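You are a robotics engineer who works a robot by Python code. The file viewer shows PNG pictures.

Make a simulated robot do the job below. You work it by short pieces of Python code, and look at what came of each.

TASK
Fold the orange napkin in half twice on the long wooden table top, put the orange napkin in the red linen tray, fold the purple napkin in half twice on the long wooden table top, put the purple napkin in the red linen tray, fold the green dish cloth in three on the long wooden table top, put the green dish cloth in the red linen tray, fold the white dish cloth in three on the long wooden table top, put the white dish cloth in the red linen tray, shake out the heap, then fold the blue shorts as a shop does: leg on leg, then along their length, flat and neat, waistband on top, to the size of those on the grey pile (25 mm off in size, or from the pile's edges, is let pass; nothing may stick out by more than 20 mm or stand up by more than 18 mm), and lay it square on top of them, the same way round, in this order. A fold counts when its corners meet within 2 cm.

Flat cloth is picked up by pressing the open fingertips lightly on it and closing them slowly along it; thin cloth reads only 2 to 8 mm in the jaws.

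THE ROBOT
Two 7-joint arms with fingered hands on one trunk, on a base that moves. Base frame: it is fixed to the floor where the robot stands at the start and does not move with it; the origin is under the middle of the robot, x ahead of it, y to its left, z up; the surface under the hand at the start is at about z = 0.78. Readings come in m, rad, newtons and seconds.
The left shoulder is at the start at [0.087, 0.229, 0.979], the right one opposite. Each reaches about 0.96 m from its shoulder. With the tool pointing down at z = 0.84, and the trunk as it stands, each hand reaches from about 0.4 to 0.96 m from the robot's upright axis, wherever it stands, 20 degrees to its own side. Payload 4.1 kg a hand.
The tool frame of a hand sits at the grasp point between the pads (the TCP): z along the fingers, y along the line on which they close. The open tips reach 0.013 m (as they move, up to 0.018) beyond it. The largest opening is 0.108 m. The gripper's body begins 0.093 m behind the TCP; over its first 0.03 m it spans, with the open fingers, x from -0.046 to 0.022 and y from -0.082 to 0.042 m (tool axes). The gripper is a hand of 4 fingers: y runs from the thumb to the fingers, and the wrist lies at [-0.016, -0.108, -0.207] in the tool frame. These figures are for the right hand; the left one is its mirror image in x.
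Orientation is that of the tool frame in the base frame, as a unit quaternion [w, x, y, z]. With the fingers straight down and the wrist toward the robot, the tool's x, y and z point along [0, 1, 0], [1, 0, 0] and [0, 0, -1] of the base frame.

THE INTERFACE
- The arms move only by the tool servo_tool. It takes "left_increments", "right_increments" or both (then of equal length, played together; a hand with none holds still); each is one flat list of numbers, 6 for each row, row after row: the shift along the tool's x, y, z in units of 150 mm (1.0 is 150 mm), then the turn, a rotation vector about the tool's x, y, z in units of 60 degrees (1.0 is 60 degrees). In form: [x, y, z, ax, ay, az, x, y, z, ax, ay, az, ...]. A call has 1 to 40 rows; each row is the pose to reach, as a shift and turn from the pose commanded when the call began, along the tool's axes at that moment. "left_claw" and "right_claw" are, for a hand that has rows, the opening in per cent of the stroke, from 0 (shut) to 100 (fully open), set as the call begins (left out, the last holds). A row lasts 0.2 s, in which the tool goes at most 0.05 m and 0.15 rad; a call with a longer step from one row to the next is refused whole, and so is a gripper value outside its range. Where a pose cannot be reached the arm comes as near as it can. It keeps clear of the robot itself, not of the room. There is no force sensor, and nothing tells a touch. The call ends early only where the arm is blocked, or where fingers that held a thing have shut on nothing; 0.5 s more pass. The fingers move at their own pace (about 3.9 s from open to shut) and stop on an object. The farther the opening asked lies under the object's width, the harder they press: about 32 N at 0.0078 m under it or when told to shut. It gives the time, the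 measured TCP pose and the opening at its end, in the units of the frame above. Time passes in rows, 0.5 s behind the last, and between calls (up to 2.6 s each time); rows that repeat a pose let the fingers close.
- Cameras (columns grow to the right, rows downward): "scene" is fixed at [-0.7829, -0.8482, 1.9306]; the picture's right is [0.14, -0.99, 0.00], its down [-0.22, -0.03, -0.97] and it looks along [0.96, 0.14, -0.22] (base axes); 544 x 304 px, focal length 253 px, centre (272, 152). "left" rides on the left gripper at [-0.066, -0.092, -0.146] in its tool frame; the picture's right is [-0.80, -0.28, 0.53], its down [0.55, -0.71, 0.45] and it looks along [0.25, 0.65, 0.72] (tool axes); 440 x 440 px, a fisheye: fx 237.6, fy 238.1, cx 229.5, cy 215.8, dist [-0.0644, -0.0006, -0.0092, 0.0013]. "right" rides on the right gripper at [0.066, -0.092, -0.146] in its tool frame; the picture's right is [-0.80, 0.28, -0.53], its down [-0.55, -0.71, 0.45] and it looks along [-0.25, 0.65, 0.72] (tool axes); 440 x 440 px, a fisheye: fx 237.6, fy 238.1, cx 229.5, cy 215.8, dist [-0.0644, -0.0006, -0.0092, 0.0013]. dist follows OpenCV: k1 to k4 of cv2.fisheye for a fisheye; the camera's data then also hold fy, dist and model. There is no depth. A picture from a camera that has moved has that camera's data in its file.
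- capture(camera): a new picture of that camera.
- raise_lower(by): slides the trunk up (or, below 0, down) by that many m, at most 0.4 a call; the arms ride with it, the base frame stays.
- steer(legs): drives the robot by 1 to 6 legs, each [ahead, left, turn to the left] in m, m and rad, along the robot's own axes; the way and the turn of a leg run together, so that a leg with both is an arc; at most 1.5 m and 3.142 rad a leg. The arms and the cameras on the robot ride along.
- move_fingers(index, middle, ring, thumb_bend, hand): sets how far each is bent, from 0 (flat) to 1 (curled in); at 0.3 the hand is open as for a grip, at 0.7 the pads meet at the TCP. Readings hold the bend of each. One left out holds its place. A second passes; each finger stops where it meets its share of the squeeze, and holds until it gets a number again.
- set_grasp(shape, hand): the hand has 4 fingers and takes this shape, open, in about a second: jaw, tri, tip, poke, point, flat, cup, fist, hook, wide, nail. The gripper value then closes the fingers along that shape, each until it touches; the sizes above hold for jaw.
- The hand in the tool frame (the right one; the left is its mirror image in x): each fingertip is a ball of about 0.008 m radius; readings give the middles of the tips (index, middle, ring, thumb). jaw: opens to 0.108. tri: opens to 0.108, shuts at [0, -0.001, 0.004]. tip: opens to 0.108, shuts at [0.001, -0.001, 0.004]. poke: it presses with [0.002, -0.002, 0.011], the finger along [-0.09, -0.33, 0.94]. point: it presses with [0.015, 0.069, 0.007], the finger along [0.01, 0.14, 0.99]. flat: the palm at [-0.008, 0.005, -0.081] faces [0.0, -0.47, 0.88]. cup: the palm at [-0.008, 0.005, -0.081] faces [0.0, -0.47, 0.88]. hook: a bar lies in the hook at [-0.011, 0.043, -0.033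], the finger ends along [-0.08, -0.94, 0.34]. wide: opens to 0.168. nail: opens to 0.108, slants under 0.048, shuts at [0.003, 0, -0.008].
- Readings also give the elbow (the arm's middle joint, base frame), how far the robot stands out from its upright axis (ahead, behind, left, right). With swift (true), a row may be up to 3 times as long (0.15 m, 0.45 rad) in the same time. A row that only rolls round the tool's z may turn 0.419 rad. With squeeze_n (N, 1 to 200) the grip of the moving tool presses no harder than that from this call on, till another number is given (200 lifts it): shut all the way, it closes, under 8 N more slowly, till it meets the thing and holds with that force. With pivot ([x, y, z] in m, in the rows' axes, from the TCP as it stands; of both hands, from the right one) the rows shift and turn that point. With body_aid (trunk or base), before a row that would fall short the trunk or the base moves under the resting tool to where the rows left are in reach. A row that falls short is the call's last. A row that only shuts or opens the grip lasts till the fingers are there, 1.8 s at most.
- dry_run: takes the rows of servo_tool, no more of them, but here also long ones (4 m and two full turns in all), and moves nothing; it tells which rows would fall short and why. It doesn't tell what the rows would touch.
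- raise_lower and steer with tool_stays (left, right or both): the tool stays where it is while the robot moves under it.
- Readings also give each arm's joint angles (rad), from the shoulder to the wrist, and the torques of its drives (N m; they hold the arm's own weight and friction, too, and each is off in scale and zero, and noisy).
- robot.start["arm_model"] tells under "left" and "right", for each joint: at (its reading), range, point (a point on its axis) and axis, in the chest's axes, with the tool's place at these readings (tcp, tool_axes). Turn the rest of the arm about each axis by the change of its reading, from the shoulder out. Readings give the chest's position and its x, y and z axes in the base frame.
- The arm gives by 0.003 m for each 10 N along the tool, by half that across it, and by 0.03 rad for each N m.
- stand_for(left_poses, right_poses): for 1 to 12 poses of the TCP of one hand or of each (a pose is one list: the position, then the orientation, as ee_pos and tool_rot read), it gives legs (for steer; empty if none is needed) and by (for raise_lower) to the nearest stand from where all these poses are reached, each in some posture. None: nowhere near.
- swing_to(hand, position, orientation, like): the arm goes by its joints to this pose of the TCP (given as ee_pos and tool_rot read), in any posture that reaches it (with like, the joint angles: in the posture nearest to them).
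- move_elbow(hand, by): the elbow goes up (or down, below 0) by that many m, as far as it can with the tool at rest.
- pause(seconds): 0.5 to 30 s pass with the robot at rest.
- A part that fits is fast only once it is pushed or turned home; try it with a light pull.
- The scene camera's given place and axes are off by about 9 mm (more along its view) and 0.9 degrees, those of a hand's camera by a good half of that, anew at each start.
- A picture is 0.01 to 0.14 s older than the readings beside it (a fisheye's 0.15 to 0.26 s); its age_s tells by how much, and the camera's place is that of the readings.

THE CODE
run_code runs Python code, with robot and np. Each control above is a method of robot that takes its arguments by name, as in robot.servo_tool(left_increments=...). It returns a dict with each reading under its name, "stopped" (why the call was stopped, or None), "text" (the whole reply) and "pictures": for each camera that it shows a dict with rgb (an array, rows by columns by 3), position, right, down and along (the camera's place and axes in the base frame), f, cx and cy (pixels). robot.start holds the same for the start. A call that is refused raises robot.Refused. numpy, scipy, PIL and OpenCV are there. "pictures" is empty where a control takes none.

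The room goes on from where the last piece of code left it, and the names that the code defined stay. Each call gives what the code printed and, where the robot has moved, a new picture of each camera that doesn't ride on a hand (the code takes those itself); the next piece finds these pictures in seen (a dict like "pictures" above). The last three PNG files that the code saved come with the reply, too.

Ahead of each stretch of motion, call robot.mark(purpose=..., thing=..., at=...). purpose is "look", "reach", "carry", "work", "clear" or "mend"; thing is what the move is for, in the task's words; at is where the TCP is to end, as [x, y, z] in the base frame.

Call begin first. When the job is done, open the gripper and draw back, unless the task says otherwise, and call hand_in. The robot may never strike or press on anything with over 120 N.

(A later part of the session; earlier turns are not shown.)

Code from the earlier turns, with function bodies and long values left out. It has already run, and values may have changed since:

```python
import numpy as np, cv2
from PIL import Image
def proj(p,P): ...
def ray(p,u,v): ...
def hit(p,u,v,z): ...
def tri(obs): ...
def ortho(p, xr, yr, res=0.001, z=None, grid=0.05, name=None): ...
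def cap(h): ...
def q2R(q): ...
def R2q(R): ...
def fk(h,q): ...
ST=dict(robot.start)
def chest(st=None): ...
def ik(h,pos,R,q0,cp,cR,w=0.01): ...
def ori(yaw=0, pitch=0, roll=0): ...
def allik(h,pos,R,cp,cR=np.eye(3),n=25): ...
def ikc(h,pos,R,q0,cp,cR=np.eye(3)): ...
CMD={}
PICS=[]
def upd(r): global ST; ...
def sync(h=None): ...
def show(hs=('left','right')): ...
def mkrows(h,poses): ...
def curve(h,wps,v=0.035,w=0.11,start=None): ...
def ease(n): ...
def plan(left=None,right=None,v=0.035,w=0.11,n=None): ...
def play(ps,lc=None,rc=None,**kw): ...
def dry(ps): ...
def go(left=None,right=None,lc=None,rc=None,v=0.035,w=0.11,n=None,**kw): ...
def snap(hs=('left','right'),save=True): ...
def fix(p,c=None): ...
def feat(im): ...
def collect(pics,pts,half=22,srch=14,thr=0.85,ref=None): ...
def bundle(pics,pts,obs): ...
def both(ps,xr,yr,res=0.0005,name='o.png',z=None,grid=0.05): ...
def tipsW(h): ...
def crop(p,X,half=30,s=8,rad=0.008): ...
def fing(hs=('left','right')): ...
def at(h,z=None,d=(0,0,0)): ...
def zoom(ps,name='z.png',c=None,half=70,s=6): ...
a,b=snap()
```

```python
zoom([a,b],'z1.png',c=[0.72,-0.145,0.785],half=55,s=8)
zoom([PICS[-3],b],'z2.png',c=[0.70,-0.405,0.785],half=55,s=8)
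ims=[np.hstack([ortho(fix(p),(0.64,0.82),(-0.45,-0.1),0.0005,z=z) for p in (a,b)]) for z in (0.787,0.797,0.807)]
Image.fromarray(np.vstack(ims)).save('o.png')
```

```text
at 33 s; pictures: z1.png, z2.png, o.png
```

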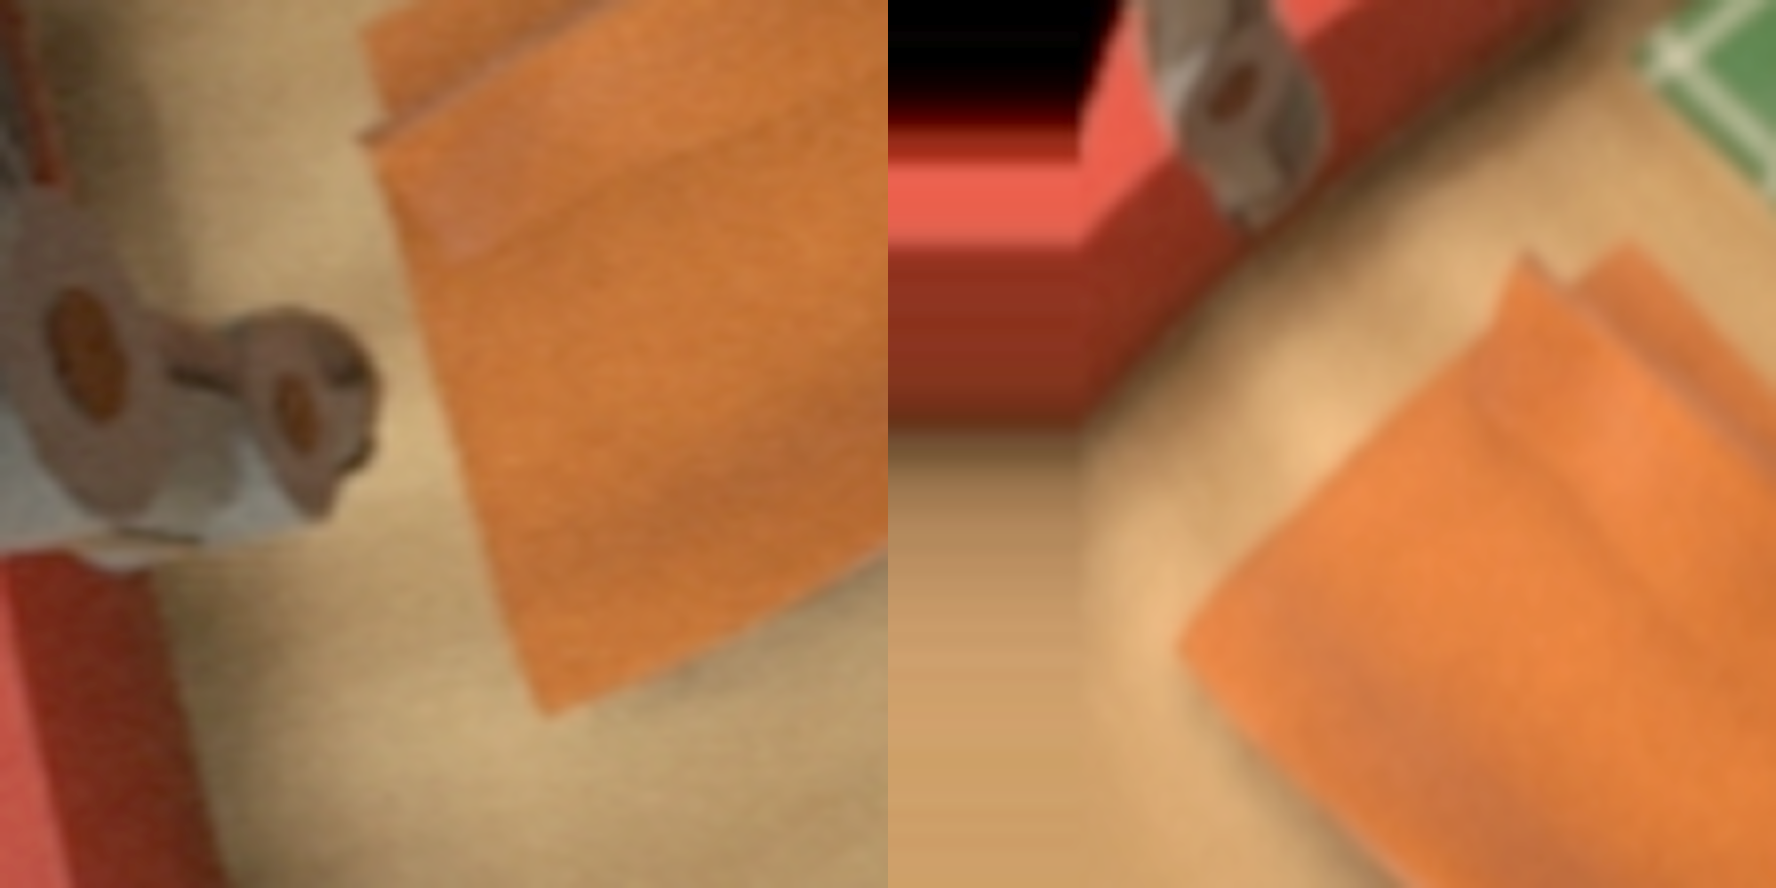

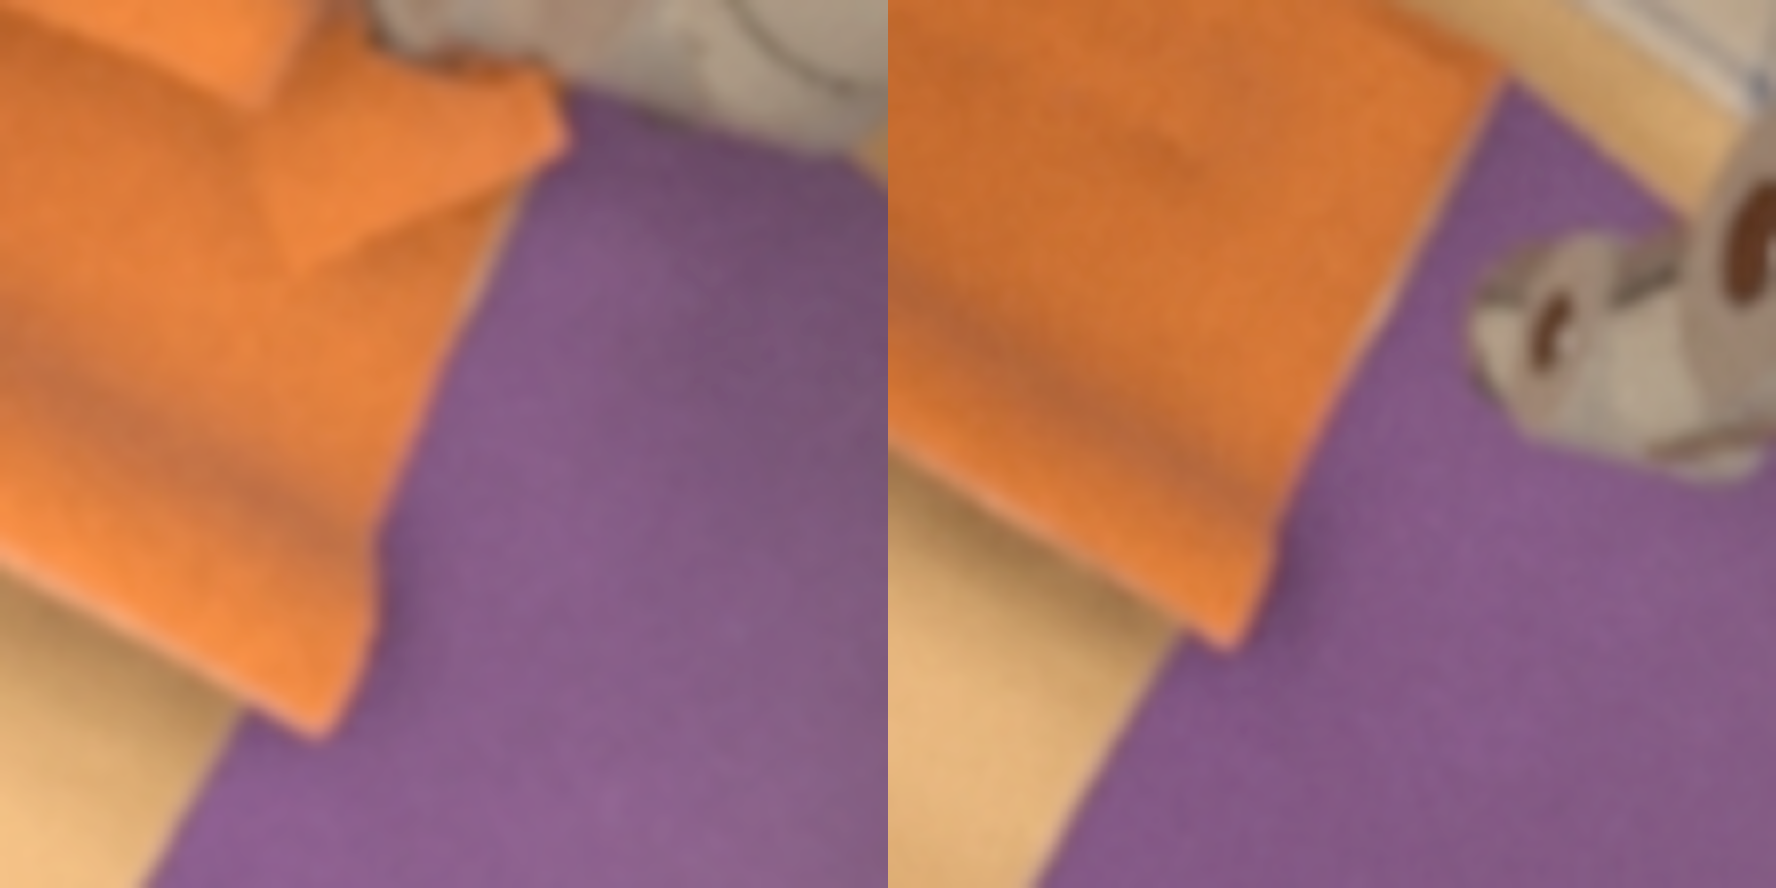

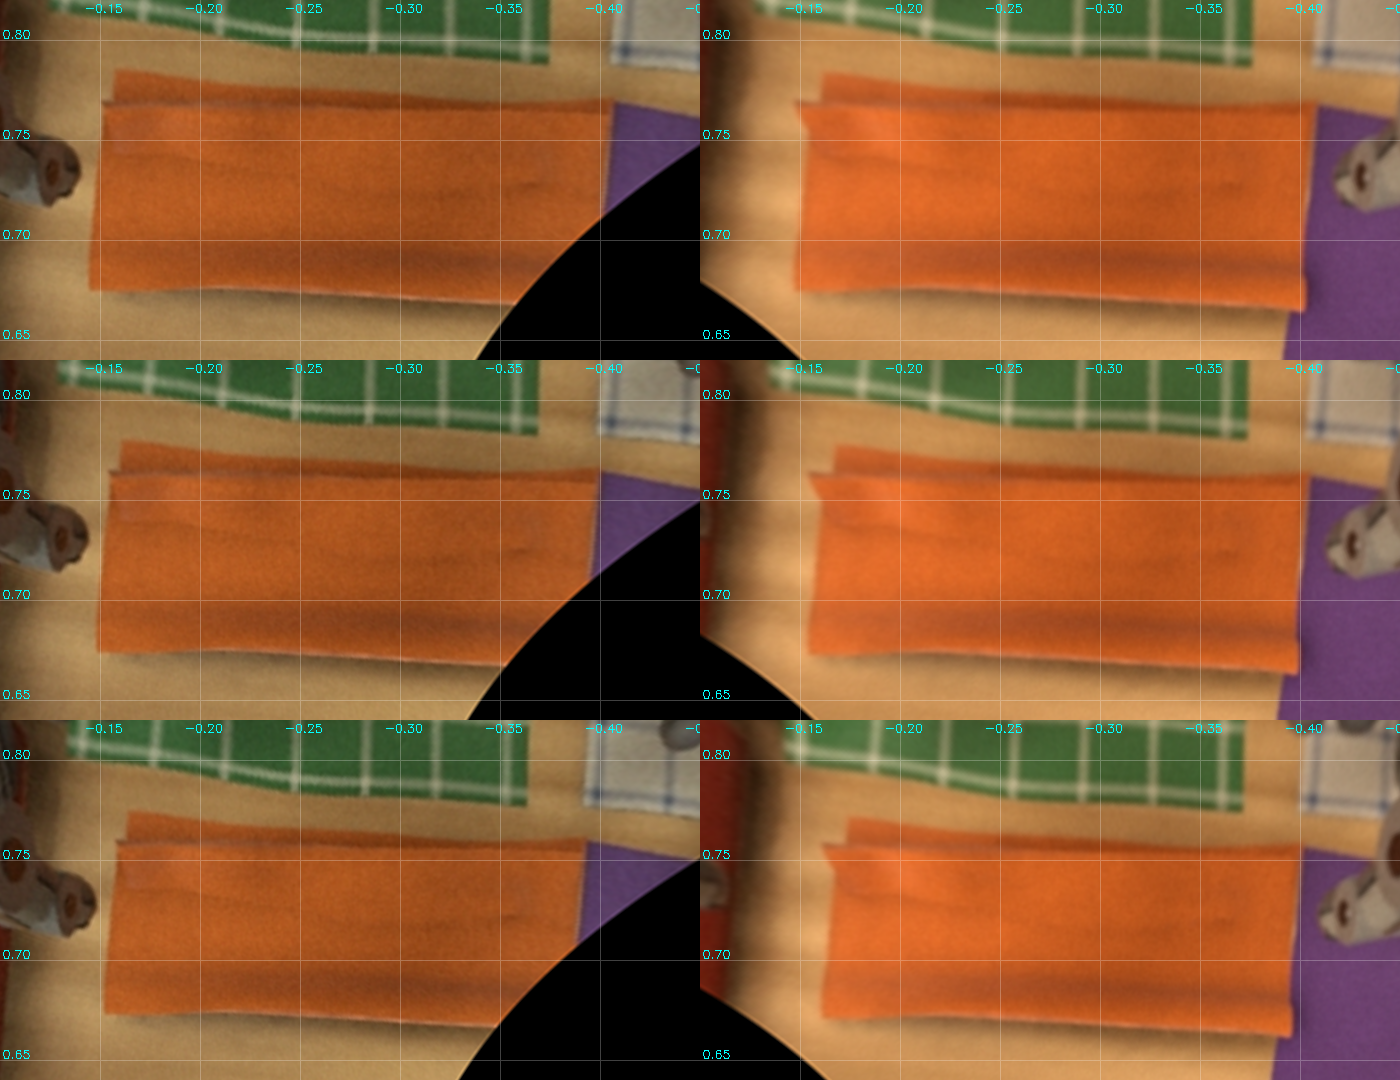

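```python
def avgsnap(h,n=6):
    ps=[robot.capture(camera=h)['pictures'][h] for i in range(n)]
    p=ps[0]; print('frame diff',np.abs(ps[0]['rgb'].astype(float)-ps[-1]['rgb']).mean())
    p['rgb']=np.mean([q['rgb'].astype(np.float32) for q in ps],0).round().astype(np.uint8); p['hand']=h; p['tcp']=np.array(ST[h+'_ee_pos']); return p
def enh(im,s=12,k=4):
    f=im.astype(np.float32); g=f.mean(2); d=cv2.GaussianBlur(g,(0,0),1.5)-cv2.GaussianBlur(g,(0,0),s)
    return np.clip(f+k*np.clip(d,-20,20)[...,None],0,255).astype(np.uint8)
a2,b2=avgsnap('left'),avgsnap('right')
Image.fromarray(np.vstack([enh(ortho(fix(p),(0.64,0.82),(-0.45,-0.1),0.0003,z=0.78,grid=0),k=8) for p in (a2,b2)])).save('o.png')
```

```text
frame diff 2.4400619834710744
frame diff 14.009092630853994
at 33 s; pictures: o.png
```

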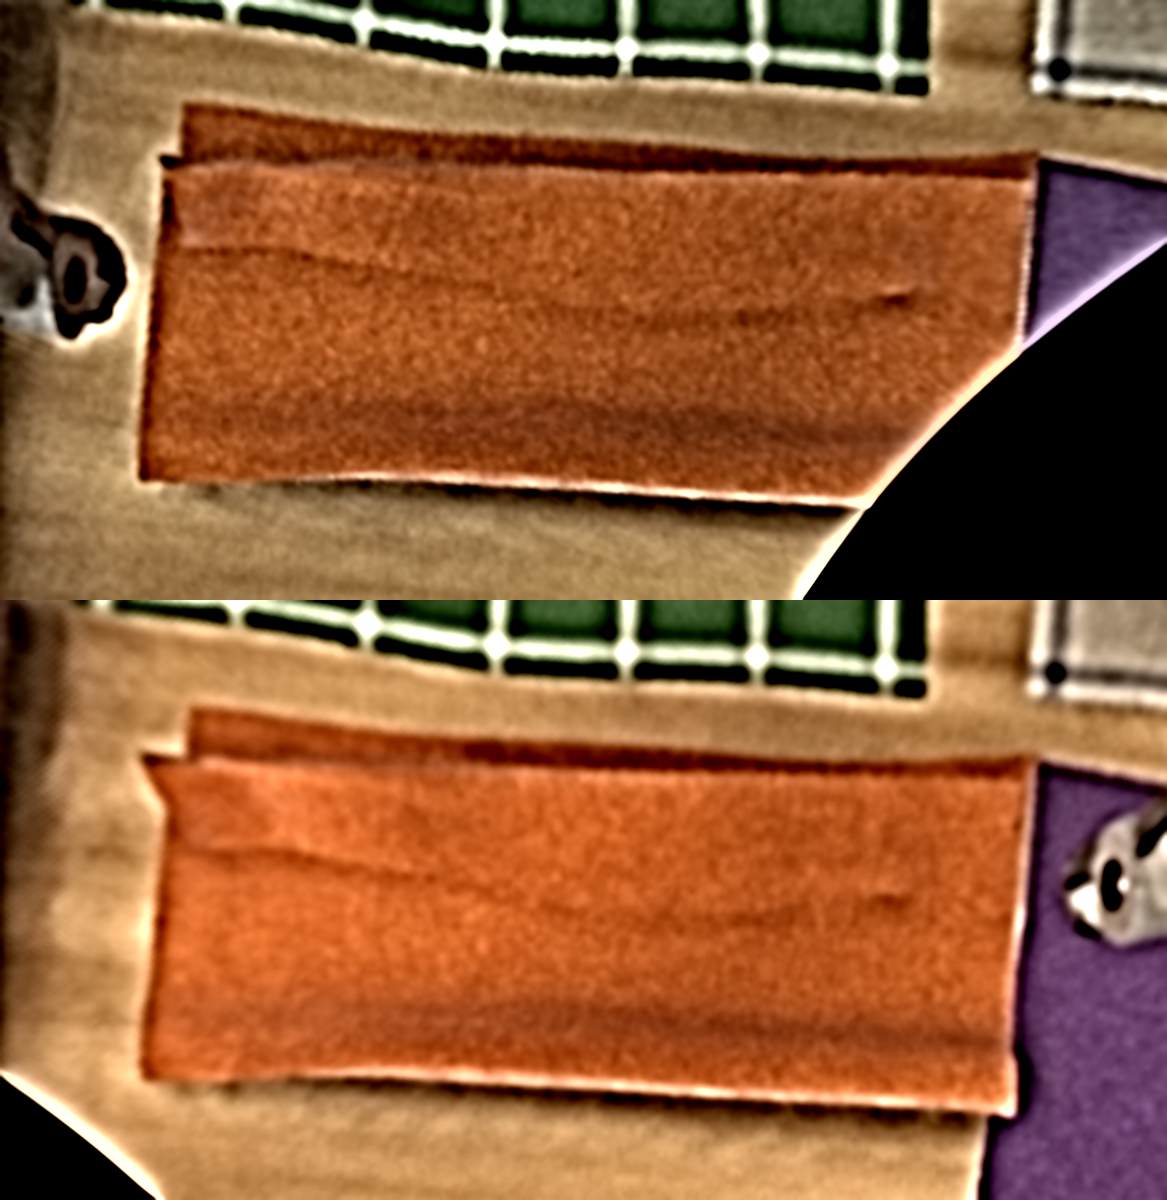

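```python
robot.mark(purpose='mend',thing='orange napkin',at=[0.685,-0.167,0.792])
go(left=[[0.69,-0.167,0.83],[0.685,-0.167,0.7915]],right=[[0.68,-0.363,0.83],[0.676,-0.363,0.7915]],v=0.02,lc=31,rc=31); show(); fing()
a,b=snap(save=False); zoom([a,b],'z0.png')
go(left=[at('left',0.7905)],right=[at('right',0.7905)],n=6,lc=0,rc=0); show(); fing()
a,b=snap(); both([a,b],(0.52,0.92),(-0.48,-0.08))
```

```text
left pos [0.685, -0.1672, 0.7938] err [ 0.     -0.0002  0.0023] [0.    0.    0.006] w 0.0326 q [ 1.01  0.93 -1.4   1.9   0.51 -1.13  1.48] el [0.388, 0.126, 1.071]
right pos [0.6757, -0.3625, 0.7935] err [-0.0003  0.0005  0.002 ] [ 0.003 -0.006  0.003] w 0.0316 q [ 1.18  0.58 -1.52  1.79  0.53 -1.3   1.69] el [0.458, -0.699, 1.064]
left w 0.0326 bend [0.58, 0.58, 0.57, 0.58] tips [[-0.0091, 0.0237, 0.0044], [0.0098, 0.0243, 0.0041], [0.0282, 0.0249, -0.0003], [0.0022, -0.0244, 0.0024]] tq [18.43, 5.89, 7.75, 3.18, -0.64, 0.29, 0.11]
right w 0.0316 bend [0.58, 0.58, 0.58, 0.59] tips [[0.0095, 0.0245, 0.0041], [-0.0106, 0.0238, 0.0039], [-0.0273, 0.0247, -0.0004], [-0.0016, -0.025, 0.0033]] tq [23.34, 4.26, 8.48, 6.1, -1.21, -0.27, -0.23]
left pos [0.6845, -0.1687, 0.7943] err [-0.0005 -0.0017  0.0038] [-0.001  0.001  0.003] w 0.0 q [ 1.01  0.92 -1.4   1.9   0.51 -1.13  1.48] el [0.388, 0.125, 1.071]
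right pos [0.6753, -0.3621, 0.7938] err [-0.0007  0.0009  0.0033] [ 0.006 -0.006  0.003] w 0.0 q [ 1.18  0.57 -1.52  1.78  0.53 -1.3   1.68] el [0.458, -0.699, 1.064]
left w 0.0 bend [0.7, 0.7, 0.71, 0.7] tips [[-0.0081, 0.0022, 0.0036], [0.0068, 0.0051, 0.0051], [0.0284, 0.0009, 0.0012], [-0.0007, -0.008, 0.0036]] tq [17.36, 6.93, 6.76, 1.7, -0.43, -0.37, -0.04]
right w 0.0 bend [0.7, 0.72, 0.72, 0.7] tips [[0.0093, 0.0023, 0.0037], [-0.0108, -0.0009, 0.0039], [-0.0275, -0.0001, 0.0008], [0.0017, -0.006, 0.0041]] tq [22.5, 4.51, 8.18, 5.43, -0.93, -0.45, -0.21]
at 39 s; pictures: scene, z0.png, cams.png, o.png
```

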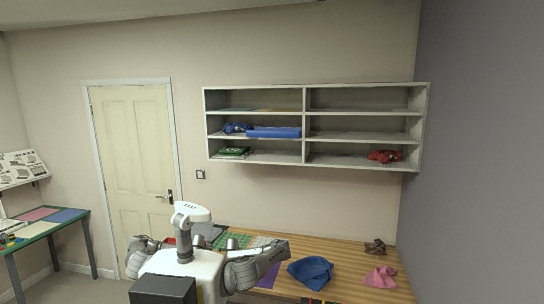

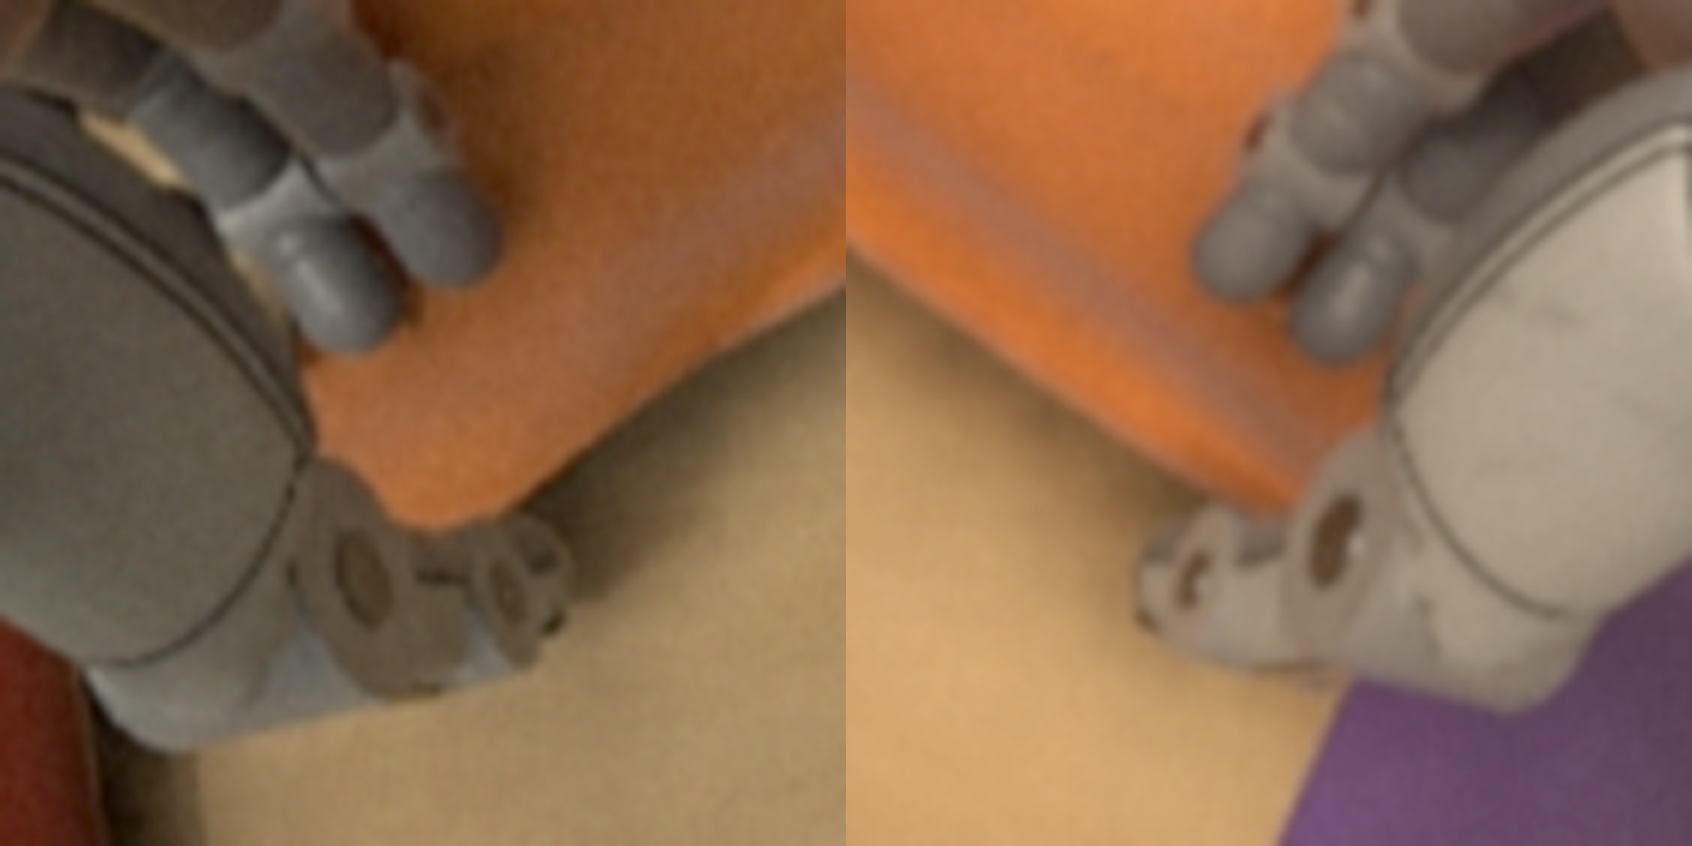

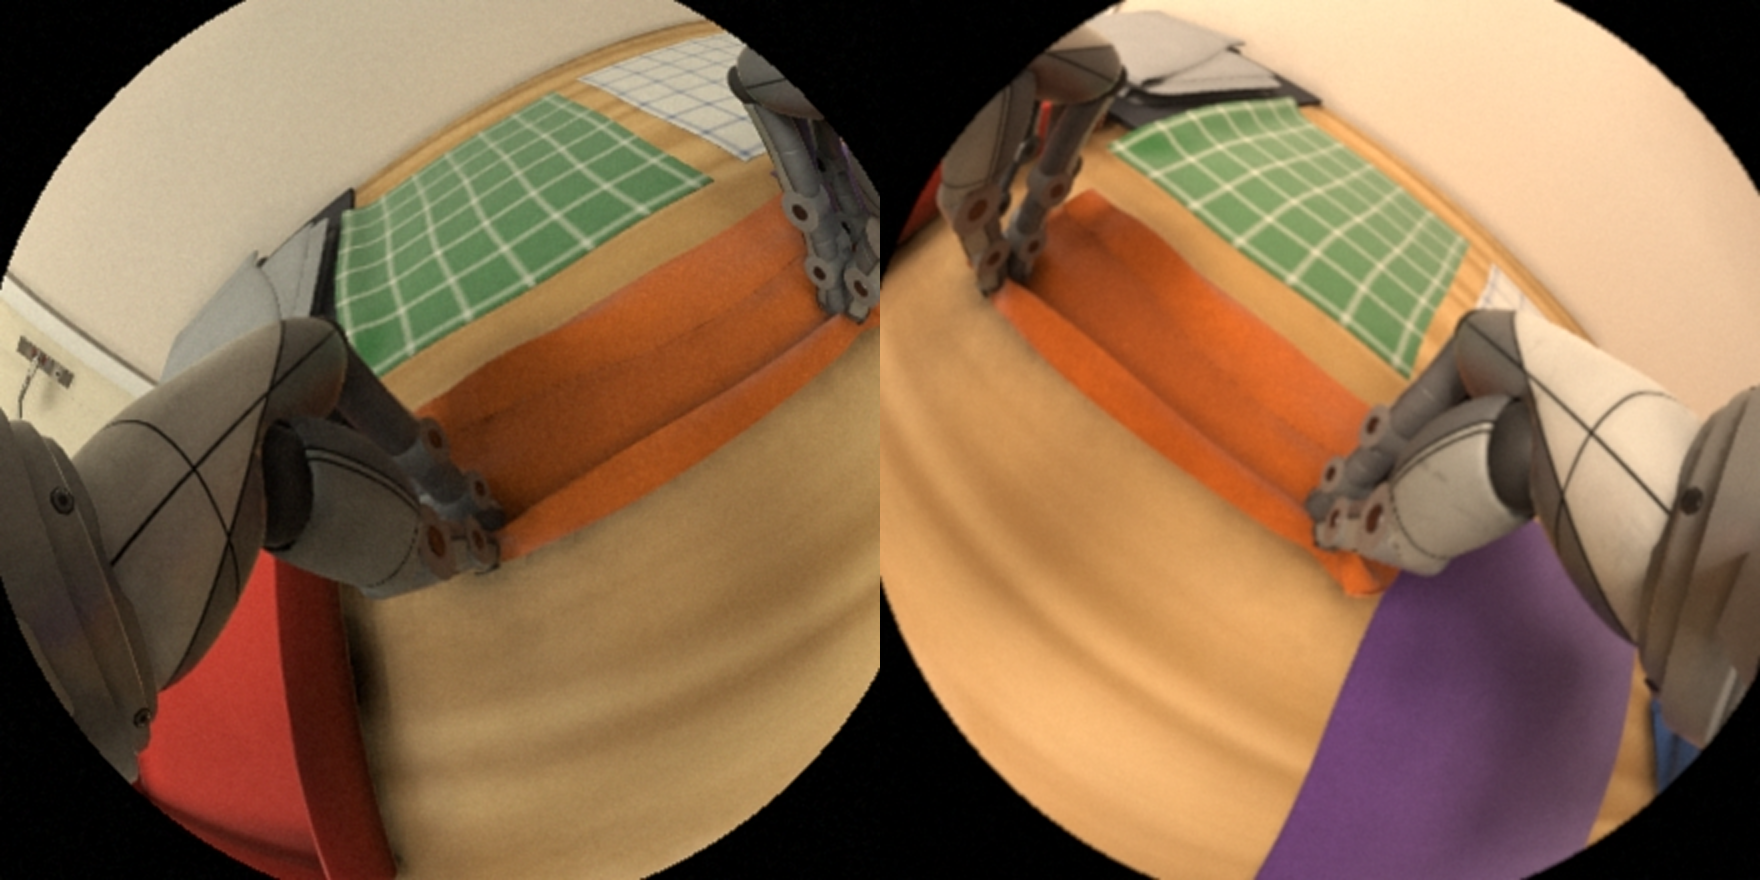

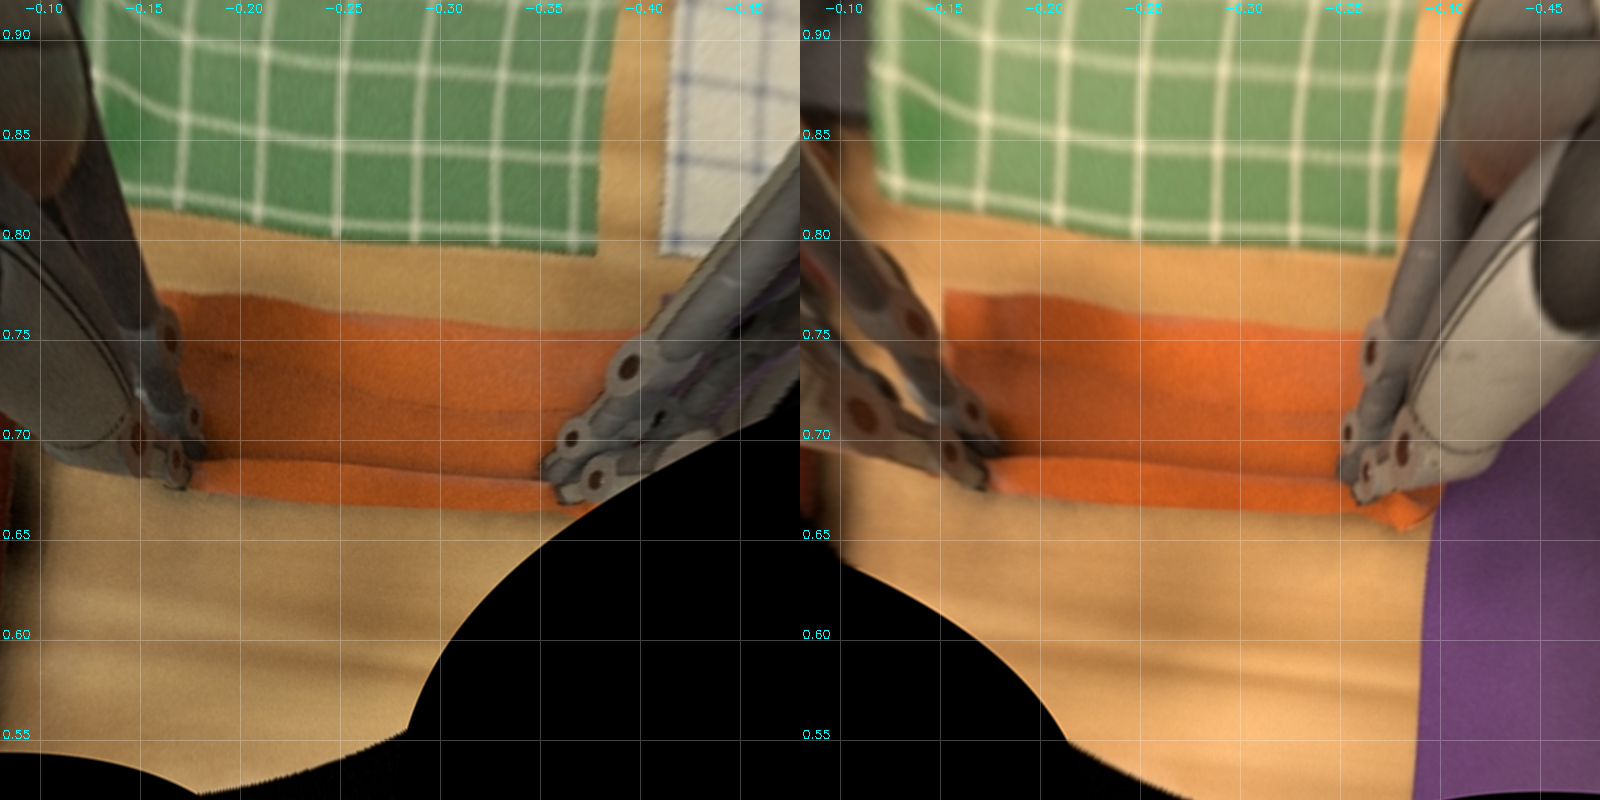

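```python
go(left=[[0.695,-0.163,0.84],[0.74,-0.148,0.945]],right=[[0.69,-0.359,0.84],[0.738,-0.346,0.945]],v=0.025); show()
a,b=snap(); zoom([a,b],c=[0.74,-0.25,0.85],half=110,s=4)
```

```text
left pos [0.7407, -0.147, 0.9452] err [0.0007 0.001  0.0002] [-0.001  0.004  0.003] w 0.0 q [ 1.27  1.02 -1.31  1.88  0.88 -1.18  1.29] el [0.405, 0.128, 1.169]
right pos [0.7382, -0.3458, 0.9454] err [0.0002 0.0002 0.0004] [ 0.004 -0.001  0.003] w 0.0 q [ 1.43  0.59 -1.38  1.7   0.85 -1.35  1.51] el [0.483, -0.676, 1.162]
at 42 s; pictures: scene, cams.png, z.png
```

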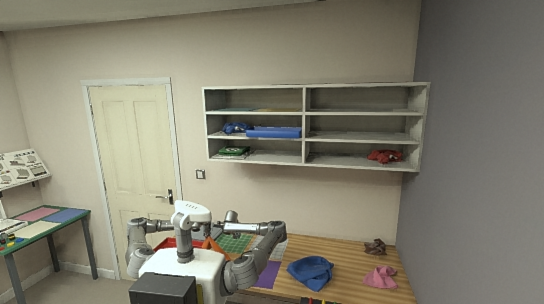

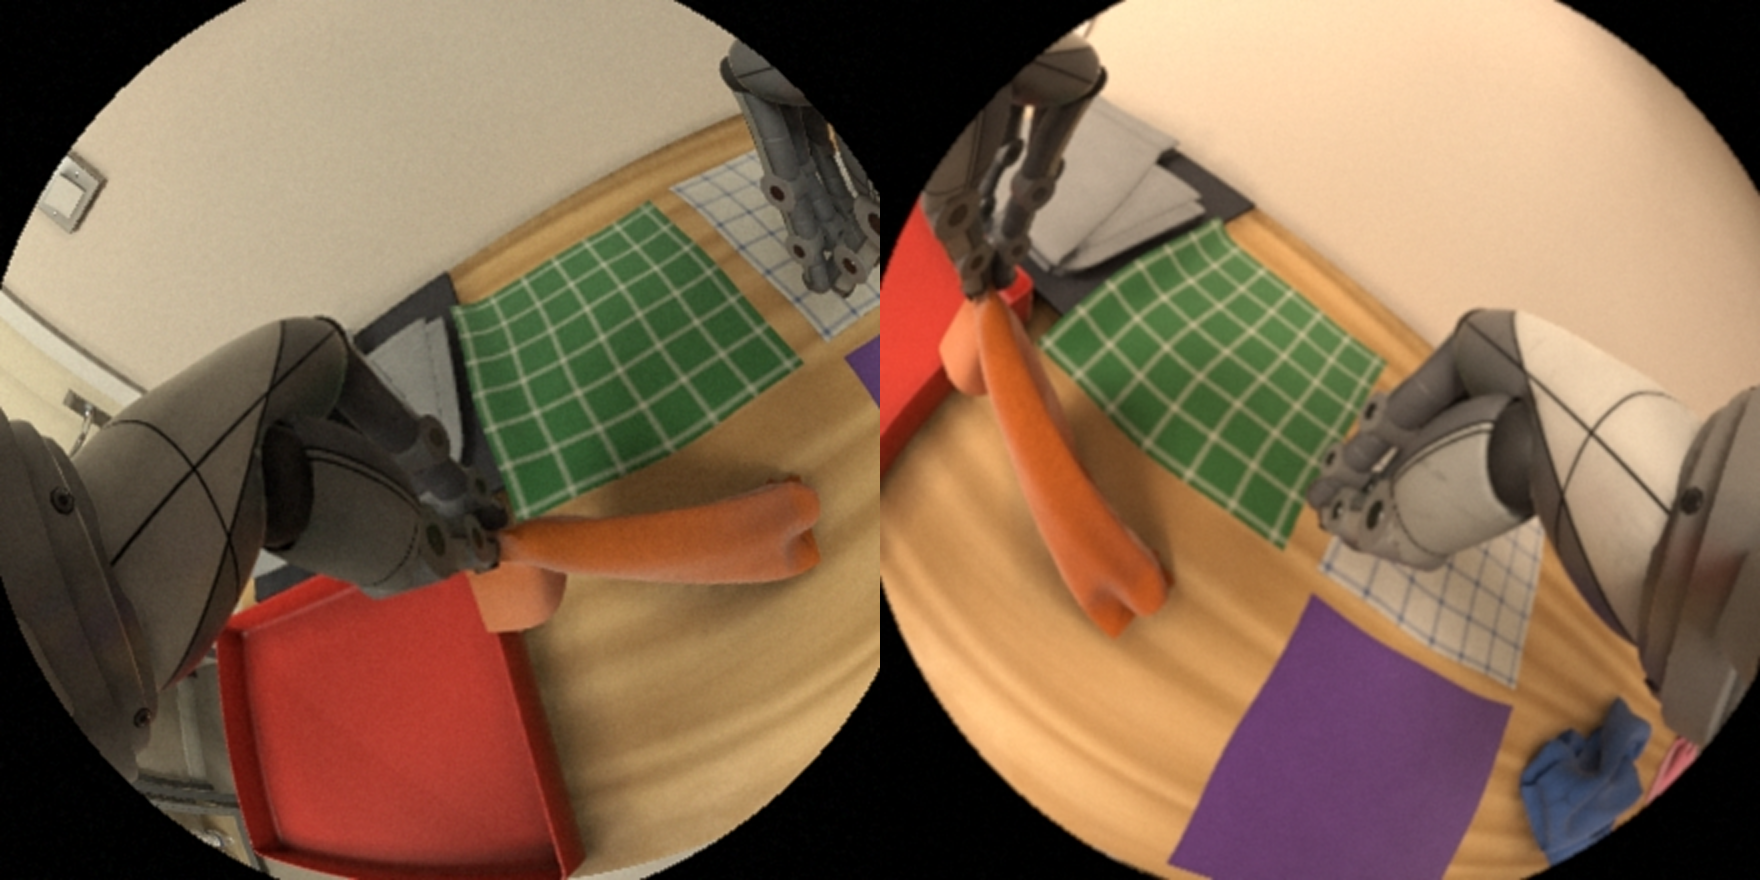

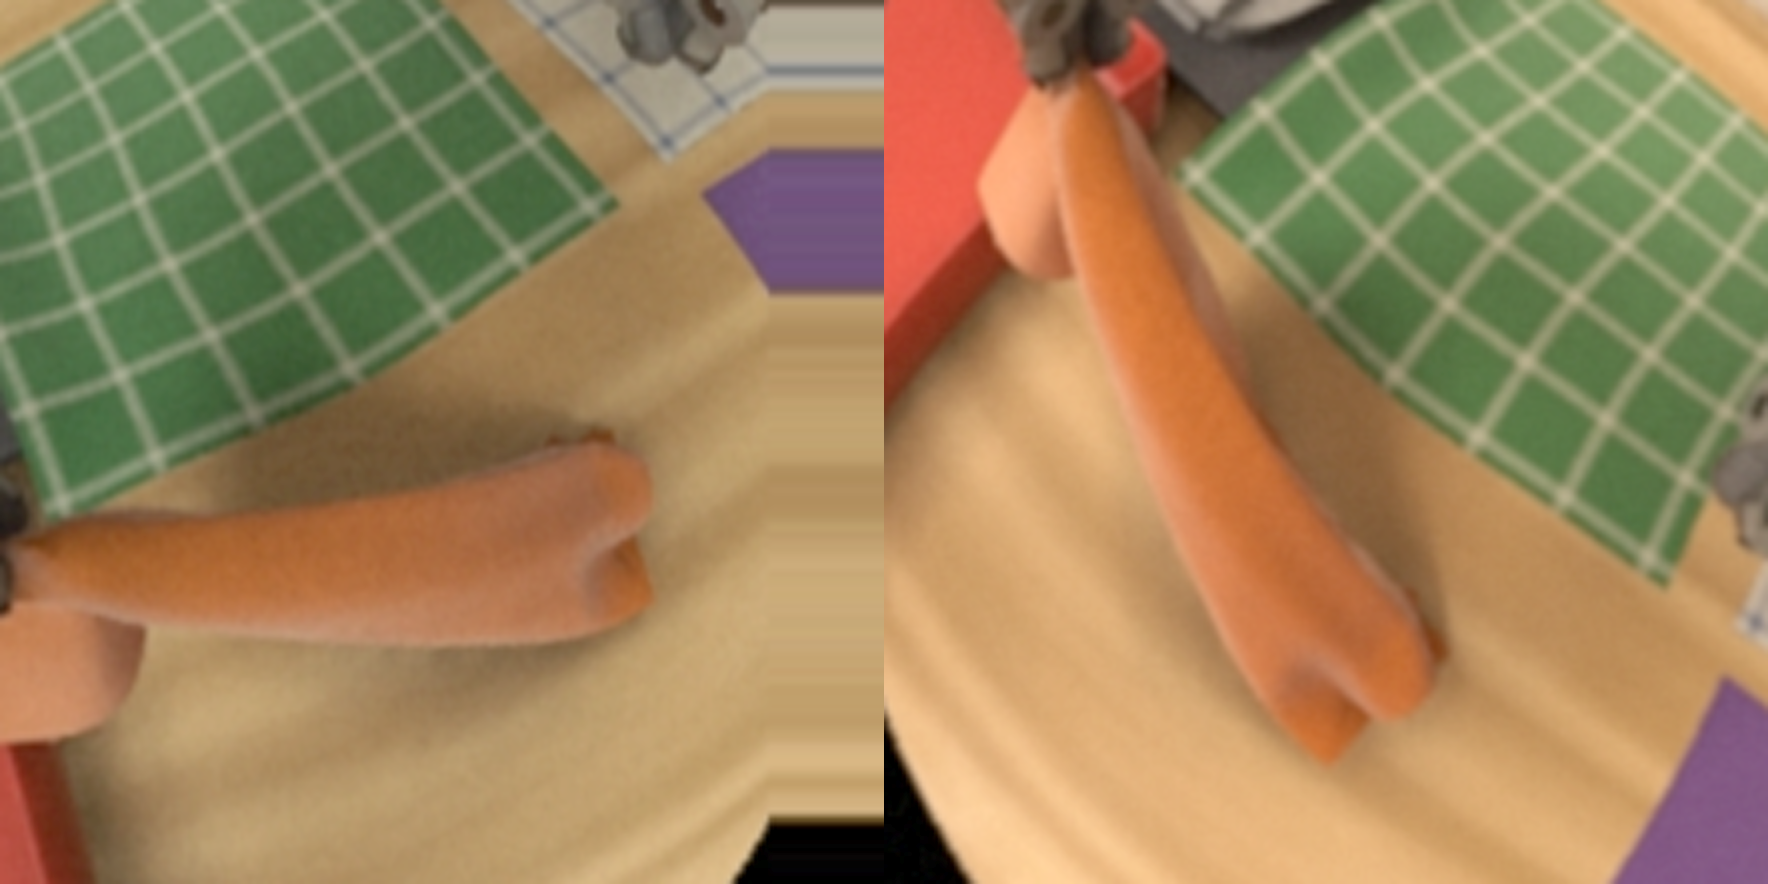

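```python
def T2(a,b,pa,pb):
    X,e=tri([(fix(a),pa[0]/2-.25,pa[1]/2-.25),(fix(b),(pb[0]-880)/2-.25,pb[1]/2-.25)]); print(np.round(X,3),round(e[0],4)); return X
T2(a,b,(819,563),(1116,636)); T2(a,b,(818,505),(1150,615)); T2(a,b,(797,476),(1173,582)); T2(a,b,(486,632),(941,346)); T2(a,b,(788,545),(1107,590))
fing()
s=robot.capture(camera='scene')['pictures']['scene']
Image.fromarray(s['rgb']).crop((170,205,290,285)).resize((1200,800),Image.BICUBIC).save('s.png')
Image.fromarray(np.hstack([cv2.resize(enh(a['rgb'][220:330,220:420],4,3),None,fx=5,fy=5,interpolation=cv2.INTER_CUBIC)[:550,:1000],cv2.resize(enh(b['rgb'][130:330,20:160],4,3),None,fx=2.75,fy=2.75,interpolation=cv2.INTER_CUBIC)])).save('z.png')
```

```text
[ 0.671 -0.297  0.77 ] 0.0012
[ 0.698 -0.31   0.793] 0.003
[ 0.73  -0.316  0.771] 0.0012
[ 0.737 -0.094  0.839] 0.0009
[ 0.693 -0.278  0.795] 0.0004
left w 0.0 bend [0.7, 0.7, 0.71, 0.7] tips [[-0.0094, 0.0034, 0.0052], [0.0069, 0.0061, 0.0054], [0.0284, 0.0009, 0.0012], [-0.001, -0.007, 0.0033]] tq [23.03, 6.85, 10.36, 0.97, -1.52, 0.31, 0.07]
right w 0.0 bend [0.68, 0.73, 0.71, 0.7] tips [[0.0095, 0.0064, 0.0052], [-0.0098, -0.0026, 0.0002], [-0.0268, 0.004, 0.0006], [0.0026, 0.0004, 0.0007]] tq [28.86, 5.81, 10.69, 4.99, -2.37, -0.06, -0.12]
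at 42 s; pictures: s.png, z.png
```

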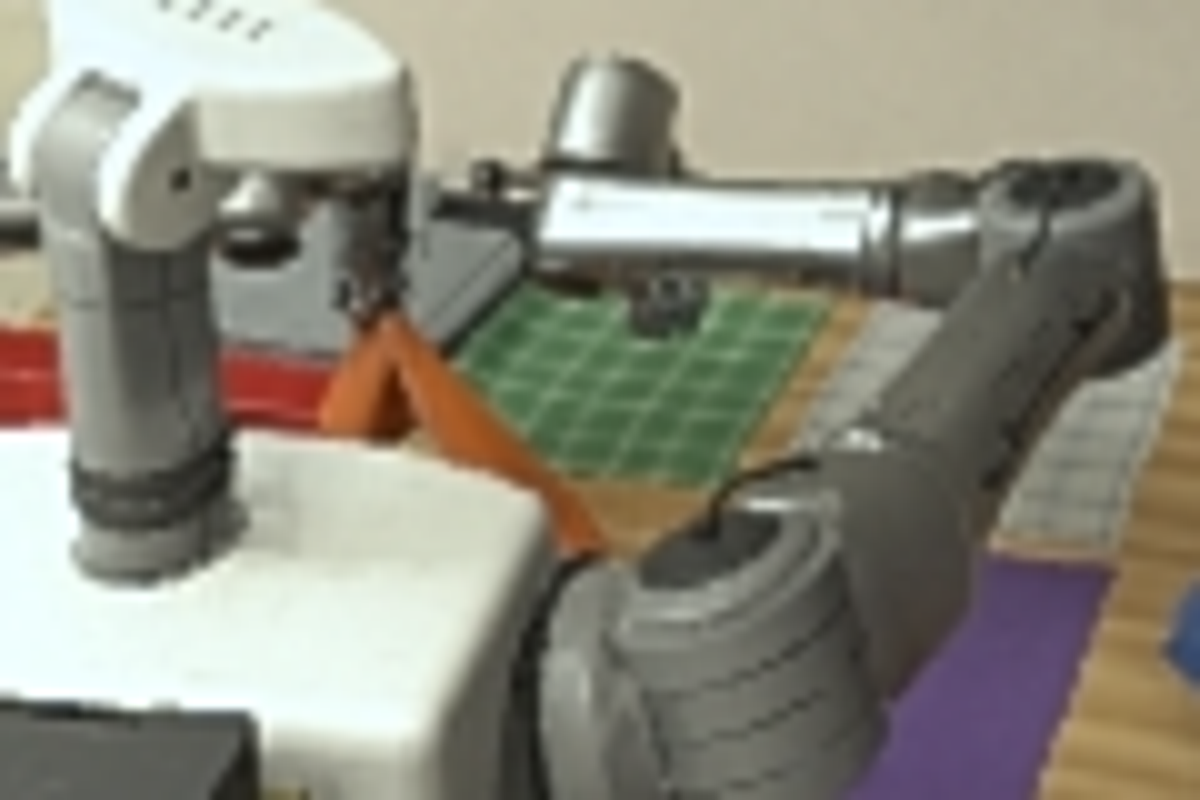

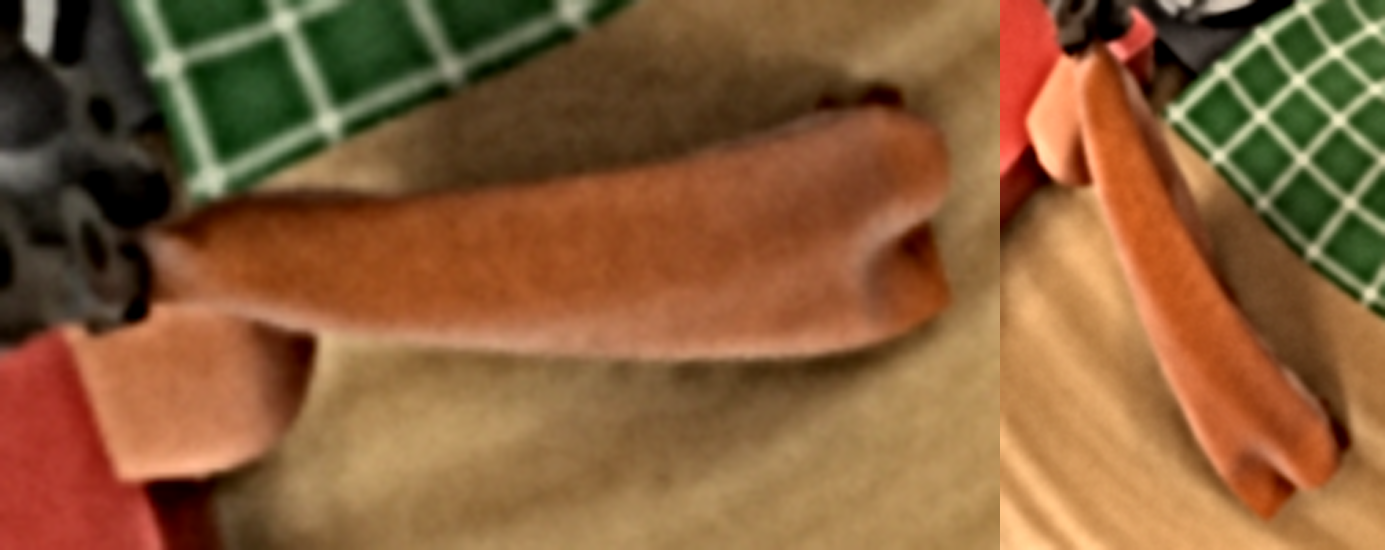

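```python
robot.mark(purpose='mend',thing='orange napkin',at=[0.70,-0.27,0.812])
Rg=ori(-14,0,28)
ps=plan(right=[([0.715,-0.335,0.90],ori(-8,0,16)),([0.695,-0.30,0.86],Rg)],v=0.012,w=0.06); print(len(ps['right'])); dry(ps)
play(ps,rc=72); show(['right']); a,b=snap()
```

```text
12
every row is in reach
right fingertips at the last pose, as now bent (base frame): [[0.704, -0.291, 0.861], [0.691, -0.308, 0.854], [0.693, -0.324, 0.847], [0.694, -0.298, 0.86]]
right pos [0.6946, -0.3, 0.8604] err [-0.0004  0.      0.0004] [ 0.002  0.001 -0.001] w 0.0782 q [ 1.07  0.56 -1.31  1.82  0.4  -1.22  2.04] el [0.444, -0.704, 1.031]
at 45 s; pictures: scene, cams.png
```

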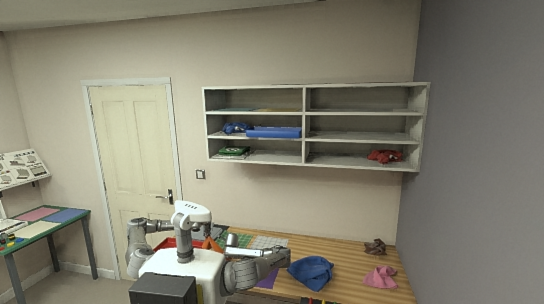

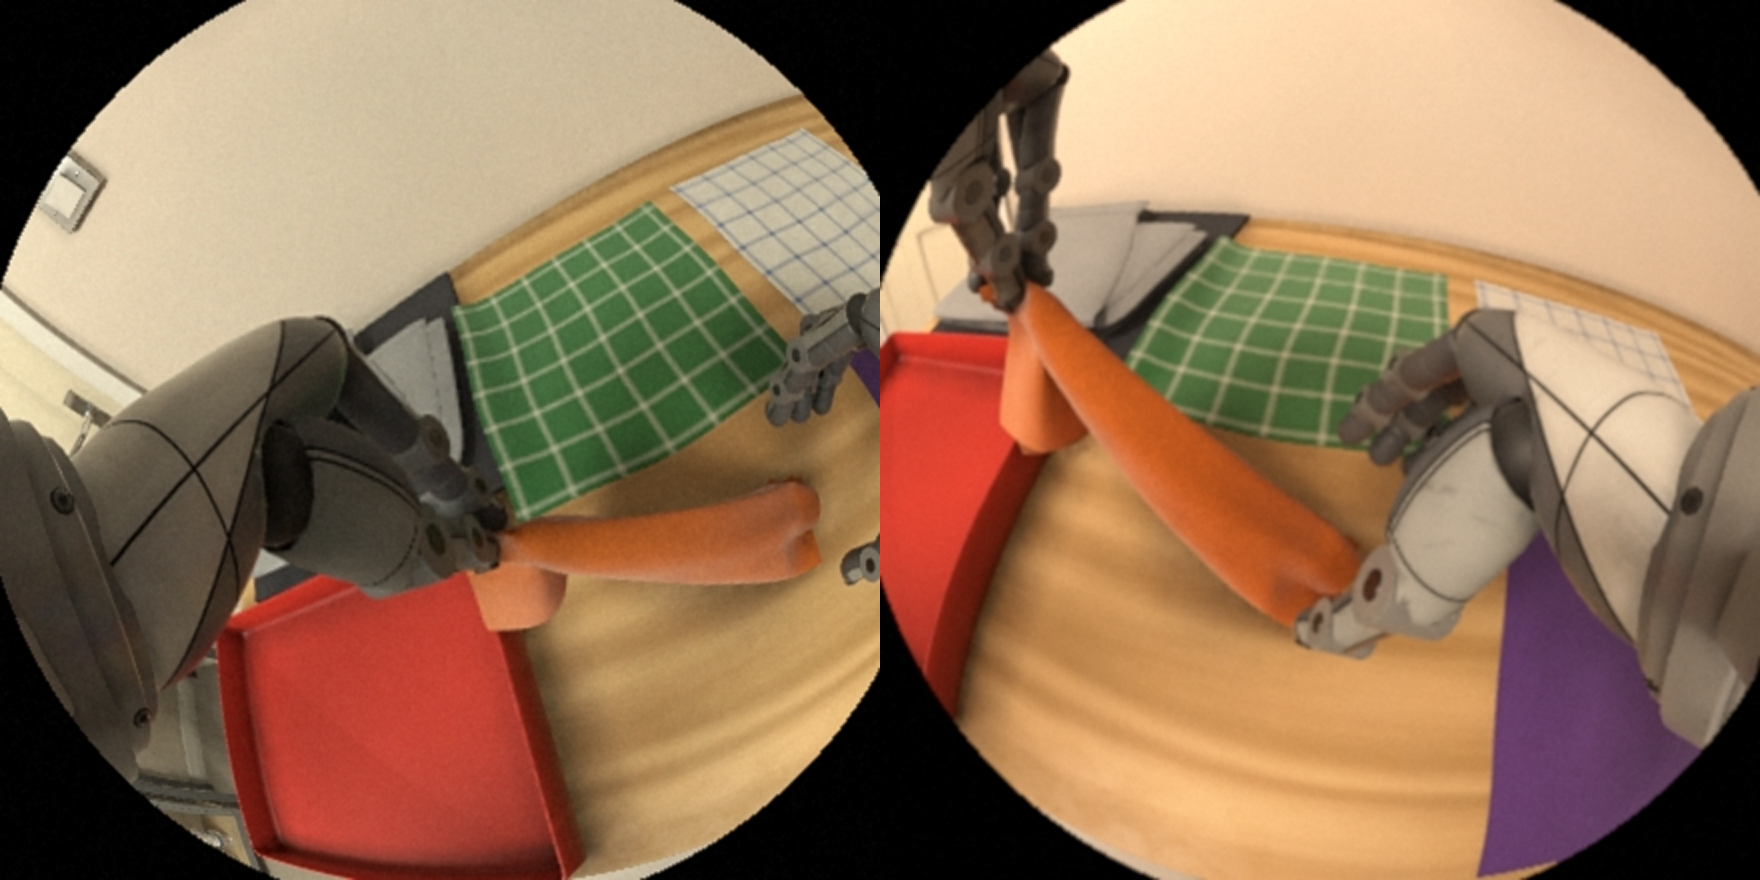

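```python
Rg=ori(-14,0,20)
go(right=[([0.688,-0.288,0.83],ori(-14,0,24)),([0.686,-0.277,0.799],Rg)],v=0.012,rc=44); show(['right'])
a0,b0=snap(save=False)
go(right=[at('right')],n=8,rc=0,squeeze_n=10); show(['right']); fing()
a,b=snap(); zoom([a0,b0],c=CMD['right'][0])
```

```text
right pos [0.6862, -0.2761, 0.7995] err [0.0002 0.0009 0.0005] [ 0.006 -0.004  0.002] w 0.0476 q [ 1.08  0.43 -1.4   1.69  0.38 -1.26  2.02] el [0.448, -0.658, 1.013]
right pos [0.6862, -0.2763, 0.7998] err [0.0002 0.0007 0.0008] [ 0.009 -0.004  0.   ] w 0.0 q [ 1.08  0.43 -1.4   1.69  0.38 -1.26  2.02] el [0.448, -0.658, 1.013]
left w 0.0 bend [0.7, 0.7, 0.71, 0.7] tips [[-0.0094, 0.0034, 0.0052], [0.0069, 0.0061, 0.0054], [0.0284, 0.0009, 0.0012], [-0.001, -0.007, 0.0033]] tq [24.11, 8.06, 10.92, 0.68, -1.68, 0.2, 0.16]
right w 0.0 bend [0.7, 0.71, 0.71, 0.7] tips [[0.0094, 0.0016, 0.0038], [-0.0098, 0.0024, 0.0048], [-0.0275, 0.0007, 0.0006], [0.0013, -0.0092, 0.0038]] tq [25.5, 2.5, 9.3, 7.6, -1.92, -0.1, -0.14]
at 51 s; pictures: scene, cams.png, z.png
```

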